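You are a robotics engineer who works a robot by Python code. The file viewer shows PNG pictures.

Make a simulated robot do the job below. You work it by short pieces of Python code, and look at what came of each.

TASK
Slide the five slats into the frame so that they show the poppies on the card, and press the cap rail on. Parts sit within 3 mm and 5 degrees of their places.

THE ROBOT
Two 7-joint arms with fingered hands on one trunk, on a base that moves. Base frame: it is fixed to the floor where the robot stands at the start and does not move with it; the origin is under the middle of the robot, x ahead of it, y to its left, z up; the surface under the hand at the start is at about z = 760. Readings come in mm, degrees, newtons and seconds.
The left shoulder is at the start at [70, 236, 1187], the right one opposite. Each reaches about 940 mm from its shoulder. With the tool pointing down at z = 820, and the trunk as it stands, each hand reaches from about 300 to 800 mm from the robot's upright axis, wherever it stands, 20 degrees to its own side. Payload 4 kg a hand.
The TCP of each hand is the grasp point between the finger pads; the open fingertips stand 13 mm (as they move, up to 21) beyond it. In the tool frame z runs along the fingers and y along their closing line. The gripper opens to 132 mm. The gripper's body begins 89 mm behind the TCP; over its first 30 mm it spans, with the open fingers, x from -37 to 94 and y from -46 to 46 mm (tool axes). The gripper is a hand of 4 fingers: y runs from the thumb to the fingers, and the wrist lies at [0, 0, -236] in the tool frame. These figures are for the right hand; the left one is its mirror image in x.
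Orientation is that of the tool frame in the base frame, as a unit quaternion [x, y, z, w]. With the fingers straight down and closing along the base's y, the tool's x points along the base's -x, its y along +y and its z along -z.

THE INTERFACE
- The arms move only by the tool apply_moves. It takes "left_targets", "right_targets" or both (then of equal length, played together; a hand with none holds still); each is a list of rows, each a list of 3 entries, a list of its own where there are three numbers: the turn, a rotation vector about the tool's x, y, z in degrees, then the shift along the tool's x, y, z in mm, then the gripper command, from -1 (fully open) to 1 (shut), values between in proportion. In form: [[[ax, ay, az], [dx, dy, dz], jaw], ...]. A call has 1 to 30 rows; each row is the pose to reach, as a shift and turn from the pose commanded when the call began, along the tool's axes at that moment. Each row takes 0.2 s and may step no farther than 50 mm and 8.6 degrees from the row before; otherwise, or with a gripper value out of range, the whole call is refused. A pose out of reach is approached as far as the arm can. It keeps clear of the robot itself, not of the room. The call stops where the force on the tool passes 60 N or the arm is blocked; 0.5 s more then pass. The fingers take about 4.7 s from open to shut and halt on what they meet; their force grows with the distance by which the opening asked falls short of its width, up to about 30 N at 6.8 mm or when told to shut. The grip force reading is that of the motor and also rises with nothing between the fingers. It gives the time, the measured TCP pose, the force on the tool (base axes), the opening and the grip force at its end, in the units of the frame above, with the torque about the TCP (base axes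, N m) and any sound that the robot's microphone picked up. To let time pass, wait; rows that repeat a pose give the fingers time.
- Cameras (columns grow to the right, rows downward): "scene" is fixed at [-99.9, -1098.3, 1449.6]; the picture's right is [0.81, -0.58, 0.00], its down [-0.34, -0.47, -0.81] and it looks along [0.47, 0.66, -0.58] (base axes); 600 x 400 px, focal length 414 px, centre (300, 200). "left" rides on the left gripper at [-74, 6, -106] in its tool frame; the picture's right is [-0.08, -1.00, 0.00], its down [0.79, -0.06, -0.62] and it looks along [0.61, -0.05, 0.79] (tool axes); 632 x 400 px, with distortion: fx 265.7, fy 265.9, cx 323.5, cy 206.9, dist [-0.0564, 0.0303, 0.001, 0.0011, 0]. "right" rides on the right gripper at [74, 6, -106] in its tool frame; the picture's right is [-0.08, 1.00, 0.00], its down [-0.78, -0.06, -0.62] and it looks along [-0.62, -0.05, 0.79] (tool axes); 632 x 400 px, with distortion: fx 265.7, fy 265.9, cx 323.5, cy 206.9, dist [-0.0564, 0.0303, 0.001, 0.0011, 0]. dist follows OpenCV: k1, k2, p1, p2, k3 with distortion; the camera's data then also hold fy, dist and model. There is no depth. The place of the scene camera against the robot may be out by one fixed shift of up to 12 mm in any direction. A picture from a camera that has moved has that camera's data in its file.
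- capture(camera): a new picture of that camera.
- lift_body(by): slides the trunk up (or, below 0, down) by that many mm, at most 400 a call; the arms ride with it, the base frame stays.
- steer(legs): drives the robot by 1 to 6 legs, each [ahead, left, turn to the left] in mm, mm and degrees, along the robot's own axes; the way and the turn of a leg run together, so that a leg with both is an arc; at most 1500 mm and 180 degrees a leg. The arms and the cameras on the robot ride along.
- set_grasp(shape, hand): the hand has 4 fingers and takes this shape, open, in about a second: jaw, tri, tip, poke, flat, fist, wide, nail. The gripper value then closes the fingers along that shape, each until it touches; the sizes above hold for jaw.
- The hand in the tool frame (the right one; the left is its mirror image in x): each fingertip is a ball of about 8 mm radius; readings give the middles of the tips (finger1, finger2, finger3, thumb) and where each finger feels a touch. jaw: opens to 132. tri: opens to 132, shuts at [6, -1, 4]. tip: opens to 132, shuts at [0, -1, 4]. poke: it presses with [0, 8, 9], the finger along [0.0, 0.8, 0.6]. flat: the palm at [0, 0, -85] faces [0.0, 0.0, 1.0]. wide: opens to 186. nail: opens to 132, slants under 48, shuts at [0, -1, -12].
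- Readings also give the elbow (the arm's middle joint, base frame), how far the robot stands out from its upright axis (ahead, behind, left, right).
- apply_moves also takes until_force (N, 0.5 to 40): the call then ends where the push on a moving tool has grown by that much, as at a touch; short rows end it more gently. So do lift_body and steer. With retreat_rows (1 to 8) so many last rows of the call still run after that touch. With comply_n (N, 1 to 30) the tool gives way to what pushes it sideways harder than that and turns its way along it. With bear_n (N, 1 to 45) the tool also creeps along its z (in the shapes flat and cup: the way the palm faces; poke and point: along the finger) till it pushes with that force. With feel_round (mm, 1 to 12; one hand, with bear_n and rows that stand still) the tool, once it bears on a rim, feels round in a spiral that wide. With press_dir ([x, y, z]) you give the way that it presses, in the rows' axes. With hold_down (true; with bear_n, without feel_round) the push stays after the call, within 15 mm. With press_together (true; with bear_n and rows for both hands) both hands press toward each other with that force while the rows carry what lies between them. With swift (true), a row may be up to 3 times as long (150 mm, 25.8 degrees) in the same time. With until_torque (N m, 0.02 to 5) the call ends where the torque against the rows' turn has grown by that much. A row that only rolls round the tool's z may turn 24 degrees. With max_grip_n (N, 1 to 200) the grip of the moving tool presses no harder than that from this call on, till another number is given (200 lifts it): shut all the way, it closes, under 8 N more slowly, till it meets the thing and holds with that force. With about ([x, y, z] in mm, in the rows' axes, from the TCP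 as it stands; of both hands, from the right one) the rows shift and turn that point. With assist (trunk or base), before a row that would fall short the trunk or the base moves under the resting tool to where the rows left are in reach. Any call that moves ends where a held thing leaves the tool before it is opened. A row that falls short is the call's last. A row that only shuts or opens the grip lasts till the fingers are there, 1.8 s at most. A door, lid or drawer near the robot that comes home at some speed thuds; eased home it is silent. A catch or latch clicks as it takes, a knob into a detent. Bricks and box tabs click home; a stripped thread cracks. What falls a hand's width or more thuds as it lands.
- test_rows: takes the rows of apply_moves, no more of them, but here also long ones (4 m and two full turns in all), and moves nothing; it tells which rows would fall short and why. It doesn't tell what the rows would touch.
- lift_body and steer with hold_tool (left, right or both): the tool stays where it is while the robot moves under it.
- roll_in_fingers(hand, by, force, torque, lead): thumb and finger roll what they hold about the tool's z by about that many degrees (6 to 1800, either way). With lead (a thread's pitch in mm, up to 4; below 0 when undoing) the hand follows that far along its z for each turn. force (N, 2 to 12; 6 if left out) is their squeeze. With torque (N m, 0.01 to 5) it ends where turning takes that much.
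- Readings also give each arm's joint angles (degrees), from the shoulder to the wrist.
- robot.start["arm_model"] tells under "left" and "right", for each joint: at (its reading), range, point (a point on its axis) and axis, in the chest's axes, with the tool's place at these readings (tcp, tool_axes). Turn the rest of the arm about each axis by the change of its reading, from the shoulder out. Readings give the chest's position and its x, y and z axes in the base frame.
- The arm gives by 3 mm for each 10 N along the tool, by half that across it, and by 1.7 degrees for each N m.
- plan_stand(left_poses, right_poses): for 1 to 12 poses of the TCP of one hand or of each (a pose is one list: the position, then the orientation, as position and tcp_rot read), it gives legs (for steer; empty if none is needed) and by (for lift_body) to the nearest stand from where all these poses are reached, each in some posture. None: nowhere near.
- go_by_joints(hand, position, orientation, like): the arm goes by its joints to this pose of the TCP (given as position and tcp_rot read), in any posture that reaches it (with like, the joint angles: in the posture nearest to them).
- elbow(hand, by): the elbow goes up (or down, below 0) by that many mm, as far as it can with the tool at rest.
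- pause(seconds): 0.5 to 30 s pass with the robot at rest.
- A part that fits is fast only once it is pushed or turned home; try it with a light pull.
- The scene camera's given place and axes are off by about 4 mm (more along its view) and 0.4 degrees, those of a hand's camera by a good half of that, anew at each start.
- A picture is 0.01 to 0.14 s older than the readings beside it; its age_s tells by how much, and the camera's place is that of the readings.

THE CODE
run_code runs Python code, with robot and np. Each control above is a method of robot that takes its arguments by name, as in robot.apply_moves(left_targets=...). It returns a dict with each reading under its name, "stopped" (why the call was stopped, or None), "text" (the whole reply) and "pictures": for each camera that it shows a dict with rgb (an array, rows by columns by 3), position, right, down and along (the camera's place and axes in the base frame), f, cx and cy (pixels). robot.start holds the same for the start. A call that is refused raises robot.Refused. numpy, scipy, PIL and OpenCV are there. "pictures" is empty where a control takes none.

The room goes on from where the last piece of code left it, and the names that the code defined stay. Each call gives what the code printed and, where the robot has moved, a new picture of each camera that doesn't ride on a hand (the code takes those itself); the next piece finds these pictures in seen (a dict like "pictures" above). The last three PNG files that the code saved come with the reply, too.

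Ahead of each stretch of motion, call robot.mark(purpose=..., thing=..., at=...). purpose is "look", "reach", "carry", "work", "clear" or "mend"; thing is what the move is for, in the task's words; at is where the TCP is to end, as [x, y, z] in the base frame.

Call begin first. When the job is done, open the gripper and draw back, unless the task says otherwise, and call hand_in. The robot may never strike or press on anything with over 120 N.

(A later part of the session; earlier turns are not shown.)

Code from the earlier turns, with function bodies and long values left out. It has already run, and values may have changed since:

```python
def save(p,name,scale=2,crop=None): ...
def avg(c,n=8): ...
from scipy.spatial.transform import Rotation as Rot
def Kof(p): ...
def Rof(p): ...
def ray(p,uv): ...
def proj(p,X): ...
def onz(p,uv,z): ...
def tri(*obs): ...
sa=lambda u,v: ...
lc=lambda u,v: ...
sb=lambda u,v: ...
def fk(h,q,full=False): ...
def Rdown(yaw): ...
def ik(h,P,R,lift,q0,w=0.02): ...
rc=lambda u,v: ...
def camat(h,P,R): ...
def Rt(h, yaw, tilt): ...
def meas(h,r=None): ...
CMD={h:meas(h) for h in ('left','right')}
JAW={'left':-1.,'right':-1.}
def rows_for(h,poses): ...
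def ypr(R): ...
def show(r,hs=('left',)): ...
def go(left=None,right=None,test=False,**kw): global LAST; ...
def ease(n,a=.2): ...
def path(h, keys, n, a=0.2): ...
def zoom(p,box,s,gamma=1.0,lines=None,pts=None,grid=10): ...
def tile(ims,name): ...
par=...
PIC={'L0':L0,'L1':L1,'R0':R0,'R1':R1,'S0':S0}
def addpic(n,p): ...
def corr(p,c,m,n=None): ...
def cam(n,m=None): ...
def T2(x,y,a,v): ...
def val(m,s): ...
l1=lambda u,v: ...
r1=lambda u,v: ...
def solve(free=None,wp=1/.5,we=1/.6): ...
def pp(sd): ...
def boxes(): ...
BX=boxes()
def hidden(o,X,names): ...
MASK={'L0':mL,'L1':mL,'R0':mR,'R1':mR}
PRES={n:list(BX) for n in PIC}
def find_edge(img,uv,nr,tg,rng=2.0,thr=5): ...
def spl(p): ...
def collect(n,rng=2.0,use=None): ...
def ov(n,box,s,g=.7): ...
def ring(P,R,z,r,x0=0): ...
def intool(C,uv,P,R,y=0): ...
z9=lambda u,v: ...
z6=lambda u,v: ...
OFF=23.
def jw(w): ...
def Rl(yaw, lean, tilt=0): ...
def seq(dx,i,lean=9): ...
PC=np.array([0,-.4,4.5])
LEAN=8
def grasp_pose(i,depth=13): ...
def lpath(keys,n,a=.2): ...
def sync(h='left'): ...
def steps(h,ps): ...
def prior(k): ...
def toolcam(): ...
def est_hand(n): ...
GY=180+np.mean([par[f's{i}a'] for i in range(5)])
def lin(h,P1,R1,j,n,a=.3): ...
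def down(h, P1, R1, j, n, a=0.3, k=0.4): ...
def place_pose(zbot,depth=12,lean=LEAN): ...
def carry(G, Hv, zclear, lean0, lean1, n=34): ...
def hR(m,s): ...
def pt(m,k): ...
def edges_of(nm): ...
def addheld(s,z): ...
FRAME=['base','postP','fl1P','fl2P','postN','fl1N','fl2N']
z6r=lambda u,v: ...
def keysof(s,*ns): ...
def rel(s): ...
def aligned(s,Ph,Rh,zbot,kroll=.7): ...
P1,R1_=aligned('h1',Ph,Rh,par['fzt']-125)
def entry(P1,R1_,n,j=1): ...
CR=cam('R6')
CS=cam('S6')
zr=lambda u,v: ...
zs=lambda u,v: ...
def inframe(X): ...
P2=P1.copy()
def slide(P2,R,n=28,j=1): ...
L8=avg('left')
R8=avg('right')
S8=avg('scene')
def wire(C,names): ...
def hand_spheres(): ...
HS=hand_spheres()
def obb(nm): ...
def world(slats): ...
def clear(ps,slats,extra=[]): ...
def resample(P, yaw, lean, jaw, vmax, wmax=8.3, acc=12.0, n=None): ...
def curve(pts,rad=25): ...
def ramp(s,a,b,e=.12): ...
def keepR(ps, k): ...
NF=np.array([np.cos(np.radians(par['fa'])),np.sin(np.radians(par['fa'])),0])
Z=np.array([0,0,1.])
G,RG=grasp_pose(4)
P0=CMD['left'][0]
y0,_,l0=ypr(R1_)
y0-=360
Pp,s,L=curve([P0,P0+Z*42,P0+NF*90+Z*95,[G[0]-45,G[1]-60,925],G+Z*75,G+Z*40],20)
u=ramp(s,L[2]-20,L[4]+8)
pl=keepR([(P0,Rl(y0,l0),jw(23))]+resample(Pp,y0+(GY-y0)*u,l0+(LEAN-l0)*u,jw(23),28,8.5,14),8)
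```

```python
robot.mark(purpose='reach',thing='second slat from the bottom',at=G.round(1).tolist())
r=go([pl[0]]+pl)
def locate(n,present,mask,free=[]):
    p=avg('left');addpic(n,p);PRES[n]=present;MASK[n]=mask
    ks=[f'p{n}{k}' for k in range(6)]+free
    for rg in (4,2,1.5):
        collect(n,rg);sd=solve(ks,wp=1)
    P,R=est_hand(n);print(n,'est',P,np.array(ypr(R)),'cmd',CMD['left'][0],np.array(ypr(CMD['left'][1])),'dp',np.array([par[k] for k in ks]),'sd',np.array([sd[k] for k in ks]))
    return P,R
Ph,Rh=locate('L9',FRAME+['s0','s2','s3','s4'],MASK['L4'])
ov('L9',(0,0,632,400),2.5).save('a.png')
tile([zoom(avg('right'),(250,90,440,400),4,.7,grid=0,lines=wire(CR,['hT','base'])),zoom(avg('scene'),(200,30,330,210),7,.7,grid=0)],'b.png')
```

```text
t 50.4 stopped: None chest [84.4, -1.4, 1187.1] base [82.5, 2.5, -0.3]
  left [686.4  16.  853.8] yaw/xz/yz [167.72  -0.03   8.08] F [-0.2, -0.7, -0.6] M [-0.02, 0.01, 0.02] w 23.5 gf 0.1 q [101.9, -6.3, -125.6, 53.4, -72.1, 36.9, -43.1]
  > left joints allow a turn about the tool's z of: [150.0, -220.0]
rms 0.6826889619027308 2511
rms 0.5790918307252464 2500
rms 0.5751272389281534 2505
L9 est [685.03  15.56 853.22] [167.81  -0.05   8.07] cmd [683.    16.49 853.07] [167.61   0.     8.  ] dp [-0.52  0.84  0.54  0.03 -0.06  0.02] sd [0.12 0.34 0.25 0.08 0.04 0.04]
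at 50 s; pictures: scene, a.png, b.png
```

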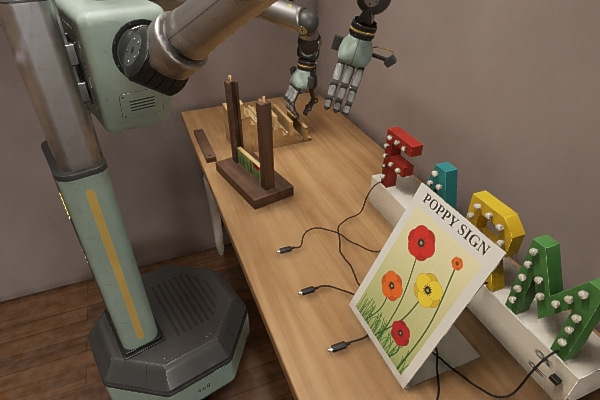

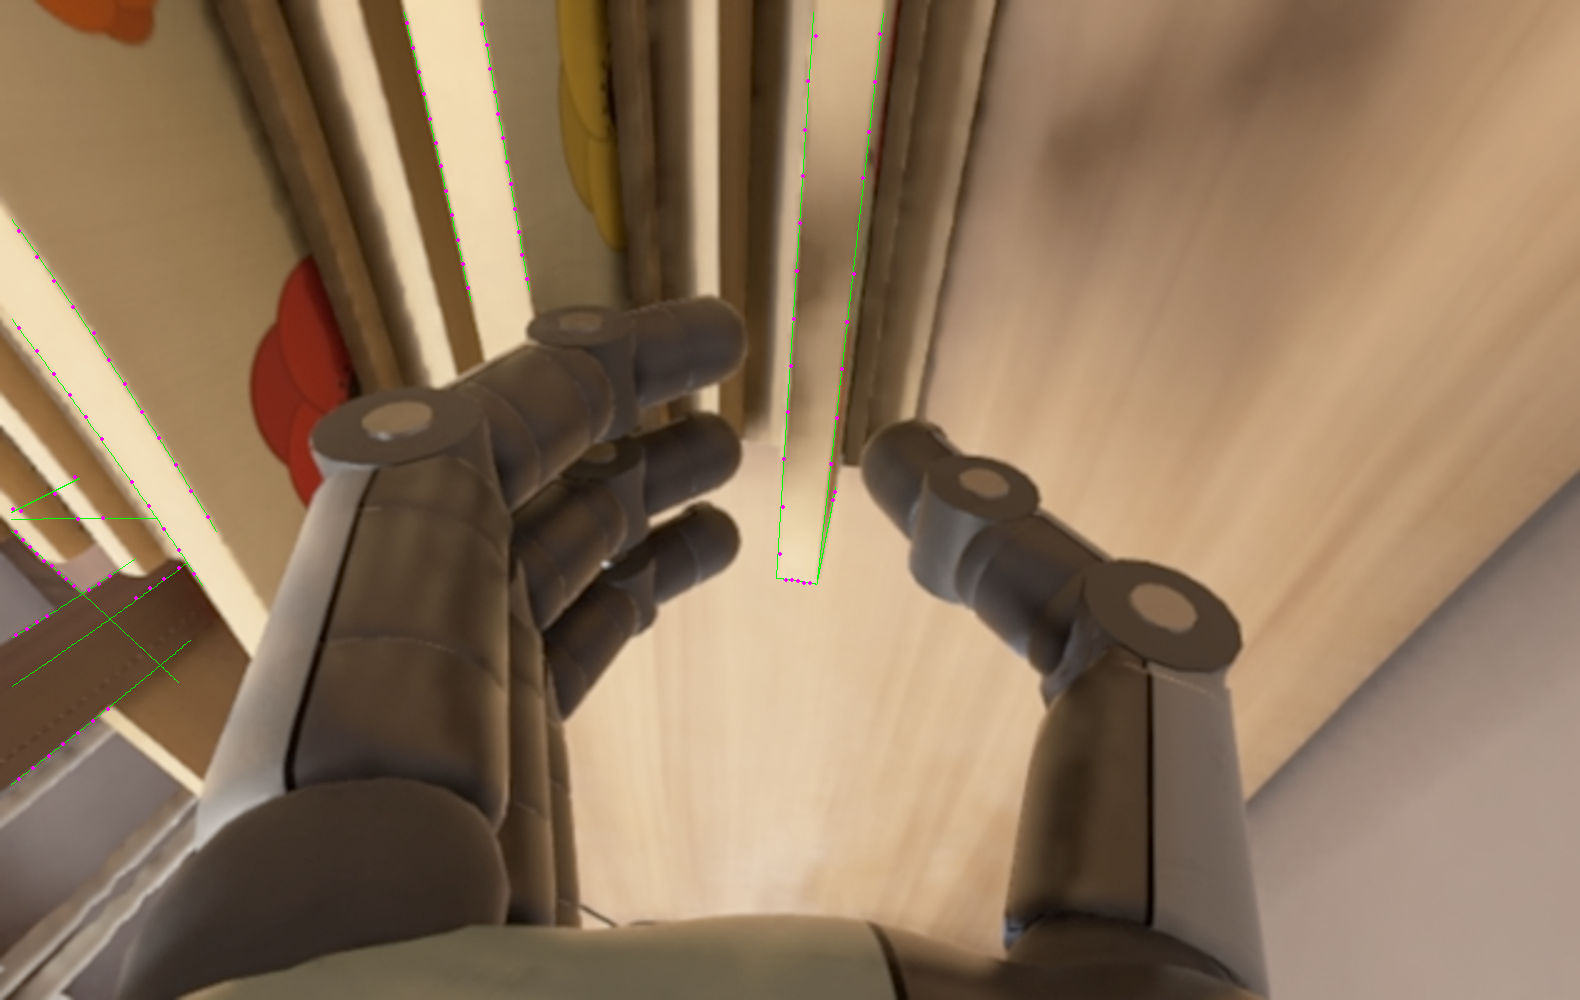

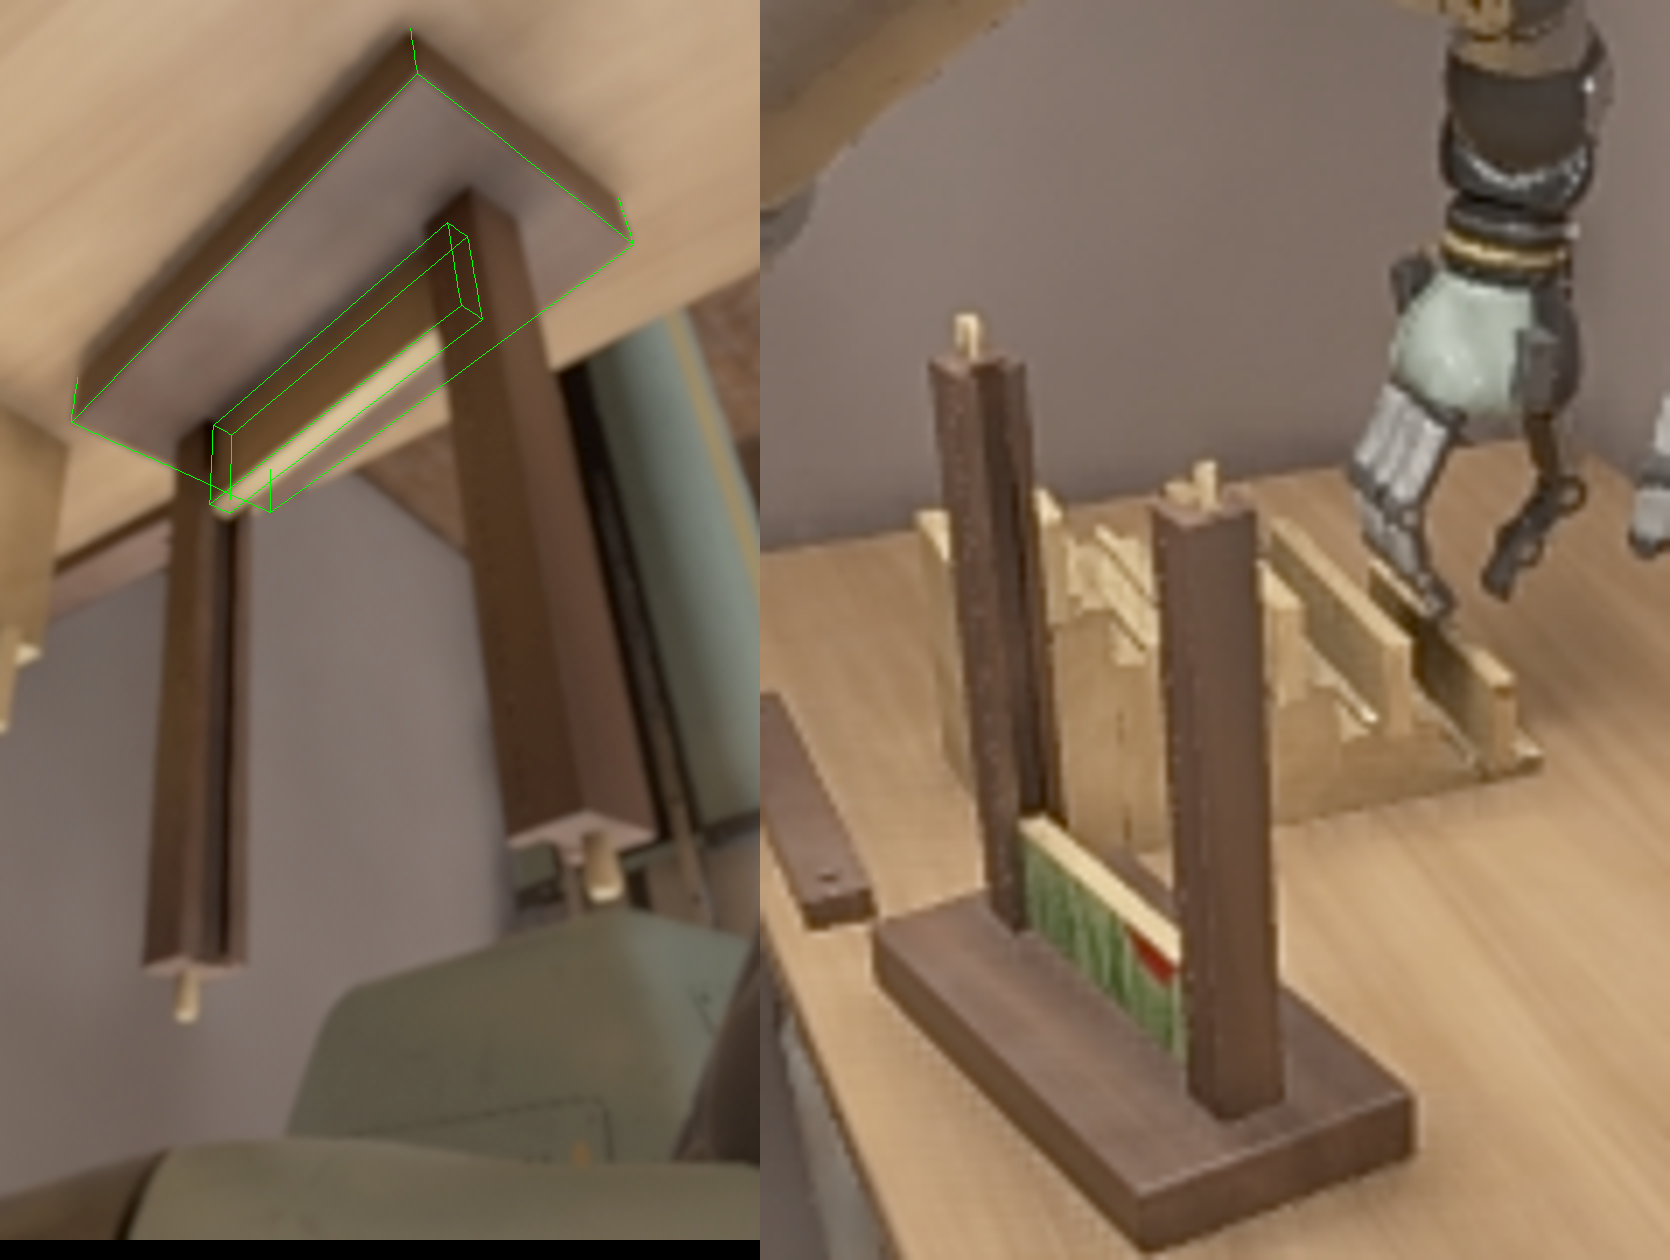

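```python
def grab(G,RG,Ph,Rh):
    CMD['left']=(Ph,Rh)
    r=go(down('left',G,RG,JAW['left'],8),until_force=5)
    if r['stopped'] is None: r=go([(G,RG,1)]*2,max_grip_n=20)
    return r
r=grab(G,RG,Ph,Rh)
def slat_spheres(lean=LEAN):
    R=Rl(0,lean);return [(PC+R.T@np.array([0,y-OFF,z]),6,'slat') for y in np.linspace(-77,77,15) for z in (-31,-12,7)]
def carry2(G,zc,via):
    Hv,RH=place_pose(par['fzt']+10,lean=7.4);top=Hv[2]+27
    Pp,s,L=curve([G,np.r_[G[:2],zc],np.r_[via,top-8],np.r_[Hv[:2],top+2],Hv],22)
    u=ramp(s,L[1]-15,L[3]);w=ramp(s,L[1],L[3])
    return resample(Pp,GY+(par['fa']-GY)*u,LEAN+(7.4-LEAN)*w,1,30,8.5,12)
pl=carry2(G,G[2]+95,[520,-50]);print(len(pl),steps('left',pl));clear(pl,['s0','s2','s3'],slat_spheres())
for P,R,_ in pl: print(P.round(0),round(ypr(R)[0]),end='; ')
go(pl[:30],test=True)
save(avg('left'),'a.png',2)
```

```text
t 52.8 stopped: None chest [84.4, -1.5, 1187.1] base [82.5, 2.5, -0.3]
  left [683.6  18.4 815. ] yaw/xz/yz [167.72  -0.12   8.  ] F [0.3, -0.5, 0.0] M [0.04, -0.01, 0.01] w 23.5 gf 0.0 q [97.9, -6.4, -126.5, 52.3, -69.5, 34.3, -42.5]
  > left joints allow a turn about the tool's z of: [150.0, -220.0]
t 54.4 stopped: None chest [84.4, -1.5, 1187.0] base [82.5, 2.5, -0.3]
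  left [683.5  18.3 814.5] yaw/xz/yz [167.55   0.06   7.99] F [0.5, 0.0, -0.6] M [0.0, 0.01, -0.02] w 8.7 gf 20.3 q [97.8, -6.4, -126.5, 52.3, -69.4, 34.2, -42.5]
  > left_mean force: [-0.14, -0.02, 0.14]
  > left_touch: [[-23.0, 5.6, 3.6], [-0.6, 5.3, 4.9], [23.0, 6.3, 4.7], [0.5, -6.1, 3.8]]
  > right_mean force: [-0.02, 0.1, -0.03]
  > left joints allow a turn about the tool's z of: [150.0, -220.0]
27 (np.float64(29.849164482895397), np.float64(8.49232029193689))
{'postP': (12.1, 27, 'slat'), 'fl1P': (12.3, 27, 'slat'), 'fl2P': (12.1, 27, 'slat'), 'postN': (12.1, 27, 'slat'), 'fl1N': (12.3, 27, 'slat'), 'fl2N': (12.1, 27, 'slat'), 's3': (2.6, 1, 'f'), 'dowel1': (7.1, 27, 'slat'), 'dowel-1': (7.1, 27, 'slat'), 'step3': (4.2, 1, 'f'), 'step4': (0.5, 1, 'slat')}
[683.  16. 819.] 168; [683.  16. 837.] 168; [683.  16. 865.] 168; [682.  16. 895.] 168; [672.  12. 922.] 163; [658.   6. 940.] 154; [647.   2. 955.] 146; [635.  -3. 970.] 137; [624.  -8. 985.] 129; [ 612.  -12. 1000.] 121; [ 600.  -17. 1015.] 112; [ 589.  -22. 1030.] 104; [ 577.  -27. 1045.] 95; [ 566.  -31. 1060.] 87; [ 554.  -36. 1075.] 78; [ 543.  -41. 1090.] 70; [ 531.  -46. 1105.] 61; [ 518.  -52. 1115.] 53; [ 503.  -61. 1120.] 44; [ 486.  -71. 1122.] 36; [ 470.  -82. 1123.] 27; [ 453.  -92. 1124.] 19; [ 437. -102. 1125.] 11; [ 417. -115. 1127.] 2; [ 395. -129. 1122.] 358; [ 390. -132. 1106.] 358; [ 390. -132. 1100.] 358; every row is in reach
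left fingertips at the last pose, as now bent (base frame): [[401.0, -153.0, 1097.0], [402.0, -130.0, 1097.0], [402.0, -107.0, 1097.0], [377.0, -129.0, 1096.0]]
at 54 s; pictures: scene, a.png
```

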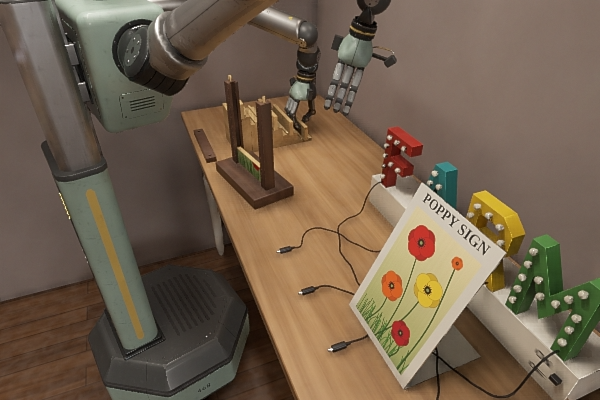

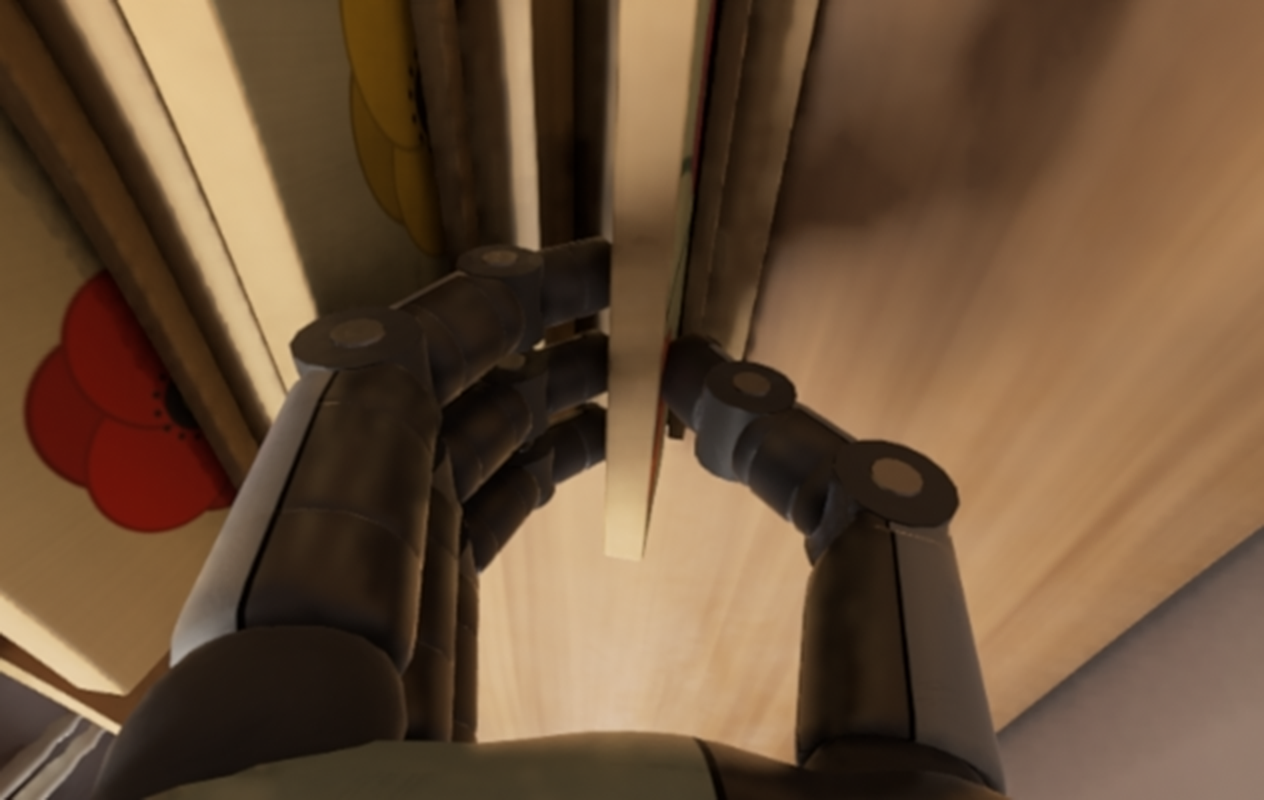

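```python
robot.mark(purpose='carry',thing='second slat from the bottom',at=place_pose(par['fzb']+50)[0].round(1).tolist())
r=go(pl)
def hover(s,tag,rest):
    addheld(s,par['fzt']+12);ns=['L'+tag,'R'+tag,'S'+tag]
    for n,c,ref in zip(ns,('left','right','scene'),('L6','R6','S6')):
        p=avg(c)
        if c!='left':
            q=dict(PIC[ref]);q['rgb']=p['rgb'];p=q
        addpic(n,p);PRES[n]=FRAME+[s]+(['rail']+rest if c=='left' else [])
        if ref in MASK:MASK[n]=MASK[ref]
        if c!='left':
            for k in range(6):par[f'p{n}{k}']=par[f'p{ref}{k}']
    for rg in (4,2.5,1.5,1.5):
        for n in ns:collect(n,rg if n[0]!='S' else 1.5)
        sd=solve(keysof(s,*ns),wp=1)
    pp(sd);rel(s);P,R=est_hand(ns[0]);print('est',P,np.array(ypr(R)),'cmd',CMD['left'][0])
    for n in ns:print(n,np.array([par[f'p{n}{k}'] for k in range(6)]))
    ov(ns[0],(150,0,450,320),3.5).save('a.png');ov(ns[1],(275,270,425,385),10).save('b.png')
    return P,R
Ph,Rh=hover('h2','10',['s0','s2','s3'])
```

```text
t 60.2 stopped: None chest [83.4, -2.2, 1187.0] base [82.5, 2.5, -0.3]
  left [ 389.7 -128.9 1100.3] yaw/xz/yz [358.3   -0.13   7.38] F [-0.2, -1.0, -0.6] M [0.02, 0.02, -0.05] w 8.7 gf 20.3 q [155.3, -5.8, -101.1, 111.0, -46.4, 45.6, -141.7]
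  > left_touch: [[-22.9, 6.0, 3.9], [0.4, 5.7, 3.6], [22.9, 6.8, 4.7], [-0.4, -6.7, 3.7]]
  > left joints allow a turn about the tool's z of: [40.0, -320.0]
rms 0.7827193572413396 2936
rms 0.5939695069708694 2953
rms 0.577775546863322 2961
rms 0.5781245579950516 2960
h2x=387.90±0.20  h2y=-151.55±0.30  h2z=1058.69±0.26  h2a=-1.26±0.10  h2b=0.41±0.16  h2c=-0.72±0.23
h2 bottom centre in frame [-2.18  2.9  11.3 ] dyaw 0.29 roll 0.41 pitch -0.72
est [ 388.17 -128.6  1099.18] [358.39  -0.15   7.41] cmd [ 390.44 -131.52 1099.91]
L10 [ 0.52 -0.38  1.23  0.   -0.01 -0.  ]
R10 [-0.56  0.05 -0.17 -0.03 -0.   -0.04]
S10 [0.25 0.05 0.14 0.   0.01 0.01]
at 60 s; pictures: scene, a.png, b.png
```

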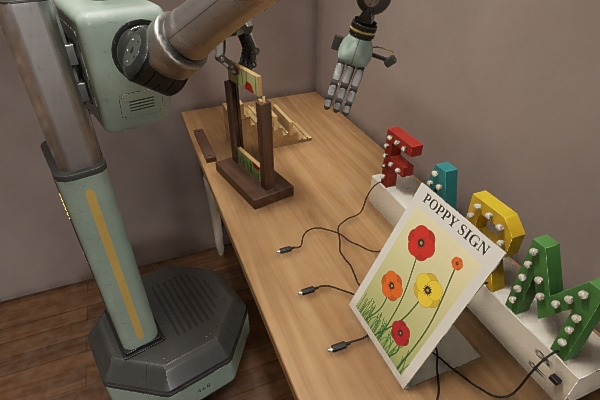

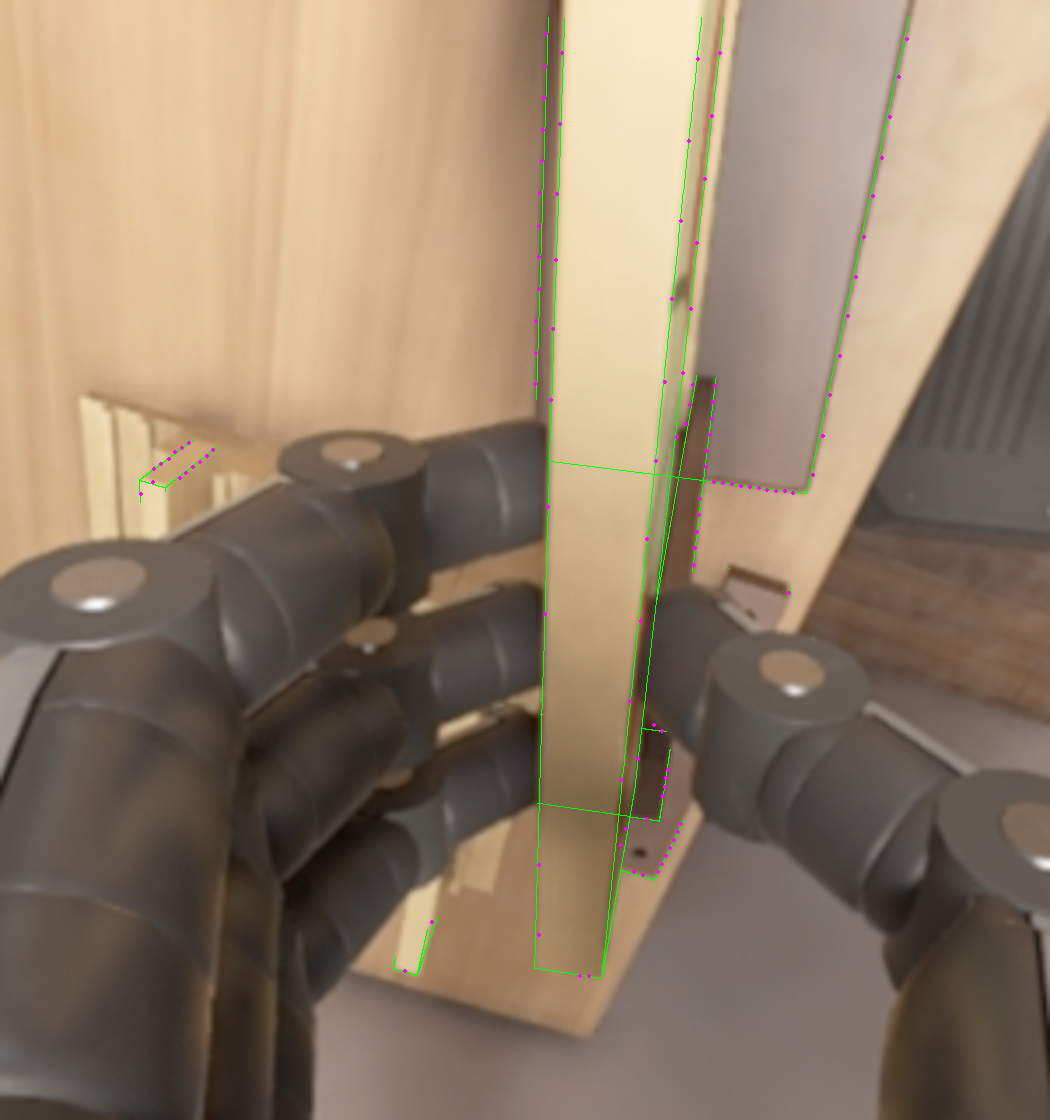

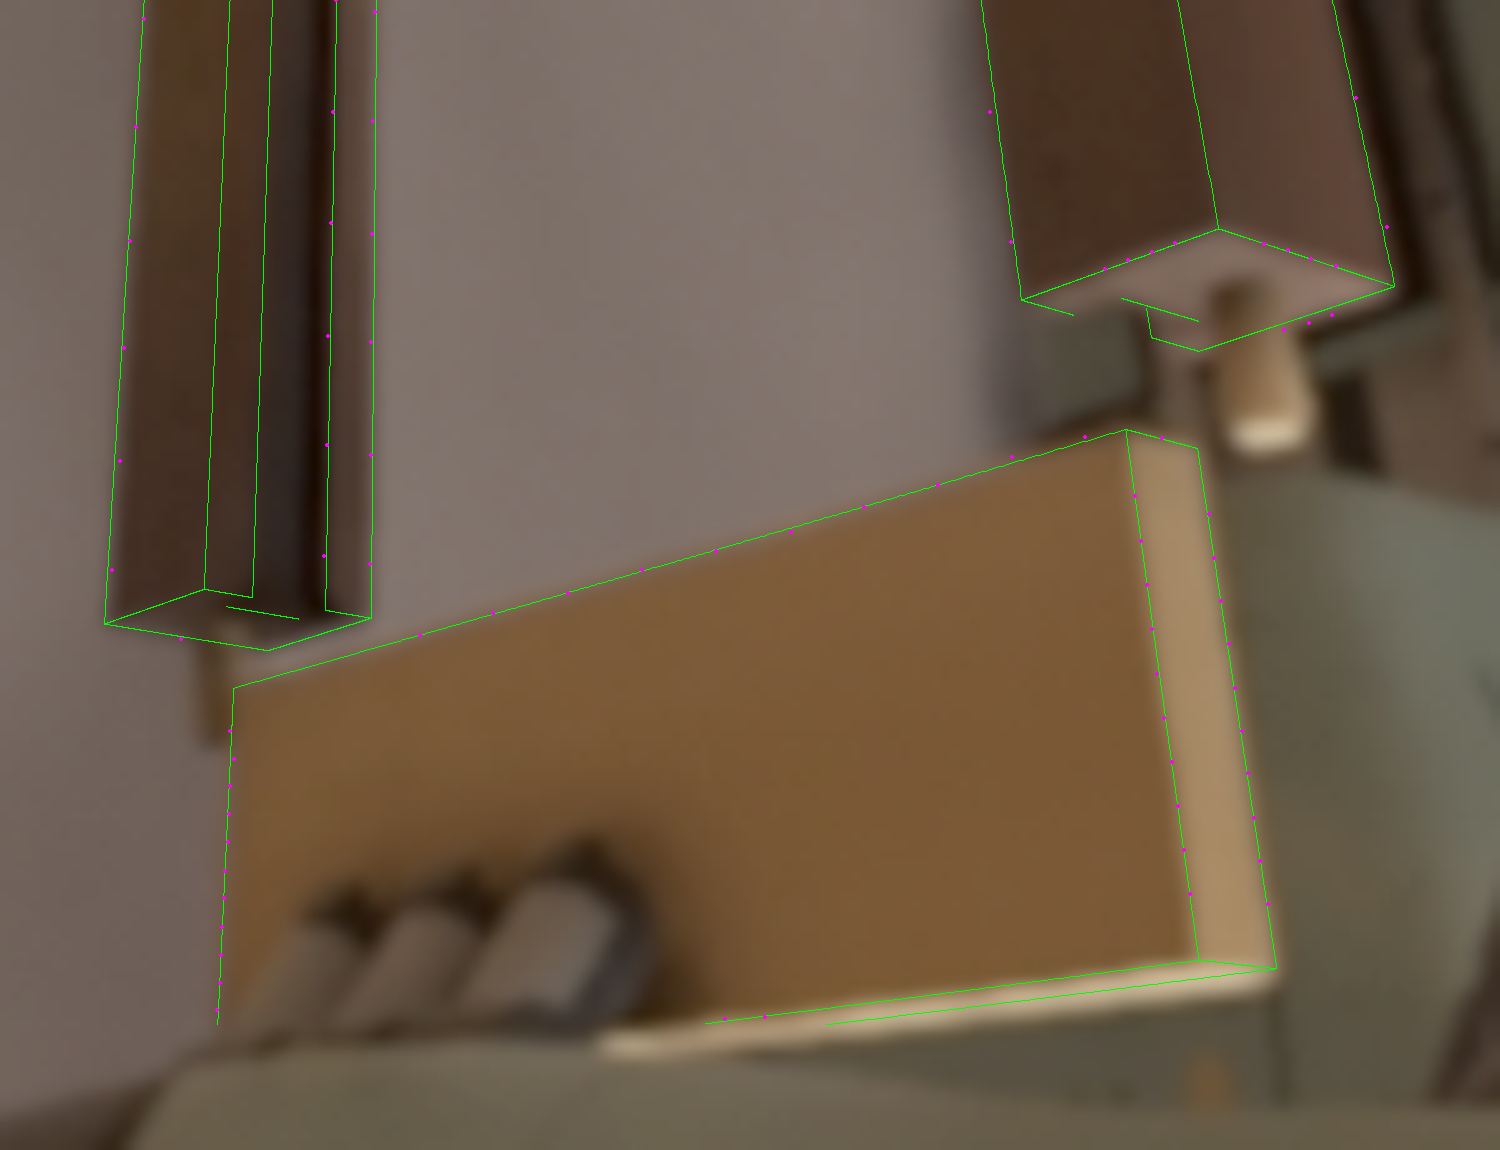

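```python
def insert(s,Ph,Rh,level,kp=.55,run=True):
    m=dict(par);m[s+'b']*=.7;m[s+'c']*=kp
    Rs=hR(m,s);Ps=np.array([par[s+k] for k in 'xyz']);Rf=Rot.from_euler('z',par['fa'],degrees=True).as_matrix();D=Rf@Rs.T
    zb=ZB+level*SHt
    P1=np.array([par['fx'],par['fy'],zb])+D@(Ph-Ps);R1=D@Rh;CMD['left']=(Ph,Rh)
    rv=Rot.from_matrix(Rh.T@R1).as_rotvec();n=int(min(21,max(2,(Ph[2]-11-P1[2]-5)/5)))
    zs=np.r_[Ph[2]-np.array([1,3,5.5,8,11]),np.linspace(Ph[2]-11,P1[2]+5,n+1)[1:],P1[2]+np.array([2,0,-2,-4])];ps=[]
    for k,z in enumerate(zs):
        u=min(1,(k+1)/2);P=Ph+(P1-Ph)*u;P[2]=z;ps.append((P,Rh@Rot.from_rotvec(rv*u).as_matrix(),1))
    print('seat at',P1,np.array(ypr(R1)),len(ps));clear(ps,[])
    r=go(ps,until_force=4)
    CMD['left']=(np.r_[P1[:2],r['left_position'][2]-1],R1)
    return P1,R1
ZB=796.;SHt=49.8
P1,R1_=insert('h2',Ph,Rh,1)
def look_frame(level):
    par['hTz']=ZB+level*SHt
    tile([zoom(avg('right'),(250,90,440,400),4,.7,grid=0,lines=wire(CR,['hT','base'])),zoom(avg('scene'),(200,30,330,210),7,.7,grid=0)],'b.png')
look_frame(1)
```

```text
seat at [ 390.18 -131.84  886.45] [358.04   0.25   7.69] 30
{'postP': (22.9, 22, 'palm'), 'fl1P': (17.8, 22, 'palm'), 'fl2P': (16.3, 30, 'palm'), 'postN': (9.8, 23, 'cam'), 'fl1N': (9.7, 30, 'cam'), 'fl2N': (3.2, 23, 'cam'), 'dowel-1': (16.7, 21, 'cam')}
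t 70.8 stopped: stopped in row 30 (left hand): the force on the tool changed by as much as was asked; the commanded pose now lies on the row's line, as far along as the tool got chest [83.6, -2.7, 1187.2] base [82.5, 2.5, -0.3]
  left [ 392.3 -131.5  888.2] yaw/xz/yz [357.77   0.63   7.61] F [-0.9, 0.0, -0.1] M [-0.04, 0.01, -0.01] w 8.4 gf 19.6 q [125.1, -19.0, -108.9, 113.7, -54.5, 13.1, -139.8]
  > left_touch: [[-22.7, 6.4, 4.0], [0.3, 6.3, 4.0], [23.2, 5.0, 3.8], [0.6, -7.3, 4.0]]
  > left joints allow a turn about the tool's z of: [0.0, -320.0]
  > stopped in row 30 (left hand): the force on the tool changed by as much as was asked; the commanded pose now lies on the row's line, as far along as the tool got
at 71 s; pictures: scene, b.png
```

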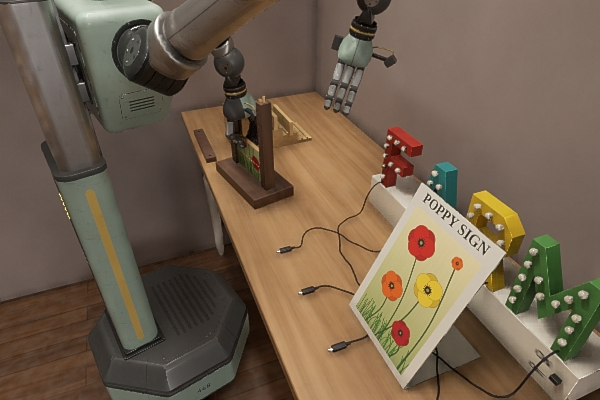

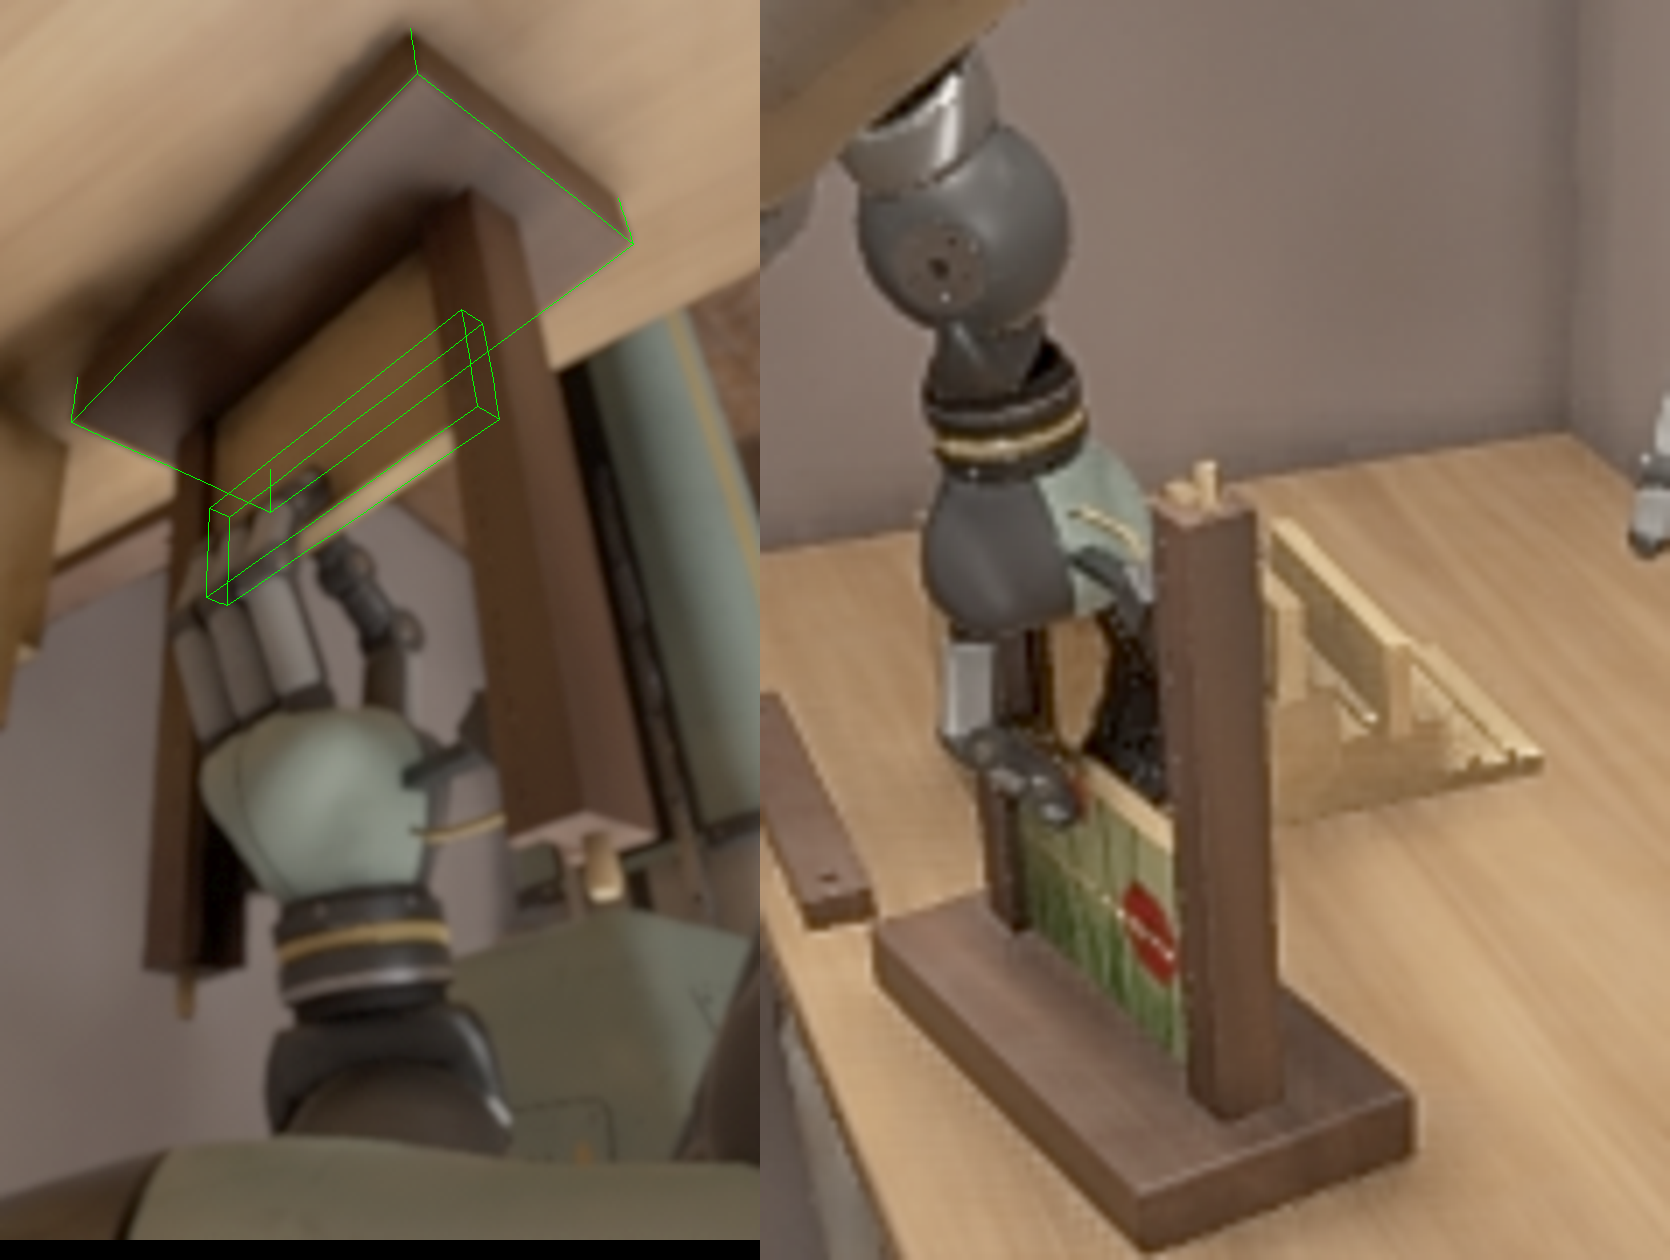

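```python
def leave(G,via,lean=LEAN,yaw=None,jaw=None,h=40):
    P0,R0_=CMD['left'];y0,_,l0=ypr(R0_);y0-=360;yaw=GY if yaw is None else yaw
    Pp,s,L=curve([P0,P0+Z*42,P0+NF*90+Z*via[0],via[1],G+Z*(h+35),G+Z*h],20)
    u=ramp(s,L[2]-20,L[4]+8)
    return keepR([(P0,Rl(y0,l0),jw(23))]*2+resample(Pp,y0+(yaw-y0)*u,l0+(lean-l0)*u,jw(23),28,8.5,14),8)
G,RG=grasp_pose(0)
pl=leave(G,(85,[495,-20,1005]))
def brief(pl,sl,ex=[]):
    print(len(pl),steps('left',pl));clear(pl,sl,ex)
    for P,R,_ in pl: print(P.round(0),round(ypr(R)[0]),end='; ')
    go(pl[:30],test=True)
brief(pl,['s0','s2','s3','hT'])
```

```text
30 (np.float64(27.35779817572851), np.float64(8.32870326305418))
{'postP': (22.8, 5, 'palm'), 'fl1P': (16.3, 5, 'palm'), 'fl2P': (16.2, 5, 'palm'), 'postN': (9.8, 1, 'cam'), 'fl1N': (3.7, 5, 'cam'), 'fl2N': (3.2, 1, 'cam'), 's0': (20.6, 30, 't'), 'hT': (5.9, 4, 't'), 'dowel-1': (16.8, 5, 'cam')}
[ 390. -132.  887.] 358; [ 390. -132.  887.] 358; [ 390. -132.  894.] 358; [ 390. -132.  914.] 358; [ 405. -132.  936.] 358; [ 429. -133.  948.] 358; [ 454. -134.  960.] 358; [ 474. -131.  970.] 2; [ 480. -124.  974.] 11; [ 482. -116.  977.] 19; [ 484. -106.  980.] 27; [485. -97. 983.] 36; [486. -87. 986.] 44; [488. -77. 989.] 52; [489. -68. 991.] 60; [490. -58. 994.] 69; [491. -48. 997.] 77; [ 493.  -39. 1000.] 85; [ 493.  -29. 1002.] 94; [ 493.  -19. 1004.] 102; [ 491.  -10. 1005.] 110; [ 489.    0. 1006.] 119; [ 486.   10. 1006.] 127; [ 483.   19. 1006.] 135; [ 479.   29. 1007.] 143; [ 476.   39. 1007.] 152; [ 473.   49. 1007.] 160; [469.  61. 999.] 168; [469.  63. 980.] 168; [469.  63. 973.] 168; every row is in reach
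left fingertips at the last pose, as now bent (base frame): [[463.0, 88.0, 971.0], [459.0, 66.0, 972.0], [454.0, 43.0, 971.0], [483.0, 60.0, 970.0]]
at 71 s; pictures: scene
```

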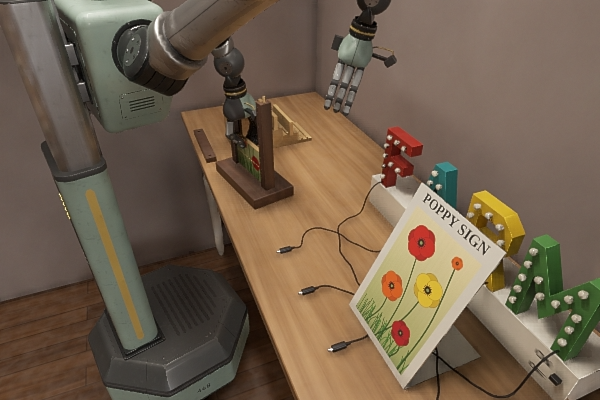

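```python
robot.mark(purpose='reach',thing='middle slat',at=G.round(1).tolist())
r=go(pl)
for k in 'xyaz': par['s5'+k]=par['s0'+k]
BX['s5']=('s5',(-1,1),(-1,1),(1,0))
Ph,Rh=locate('L11',FRAME+['s5','s2','s3','rail'],MASK['L4'],['s5x','s5y','s5a'])
print([par['s0'+k] for k in 'xya'])
ov('L11',(0,0,632,400),2.5).save('a.png');look_frame(1)
```

```text
t 78.1 stopped: None chest [83.4, -1.6, 1188.1] base [82.5, 2.5, -0.3]
  left [470.2  63.3 975.4] yaw/xz/yz [167.33  -0.34   7.95] F [0.0, -0.1, 1.0] M [-0.01, -0.02, 0.01] w 23.4 gf 0.1 q [124.4, 19.9, -110.4, 119.6, -68.0, 32.0, -4.3]
  > left joints allow a turn about the tool's z of: [170.0, -180.0]
rms 0.8188250971372707 3157
rms 0.606339725235982 3157
rms 0.5802777988503087 3150
L11 est [469.71  62.65 974.06] [167.45  -0.32   8.03] cmd [468.62  63.48 972.83] [167.61   0.     8.  ] dp [  1.26   0.07   1.42   0.    -0.06   0.04 472.5   84.94 -12.57] sd [0.29 0.29 0.19 0.06 0.05 0.02 0.21 0.34 0.15]
[473.3261436915371, 85.99649086067879, -12.526399170871438]
at 78 s; pictures: scene, a.png, b.png
```

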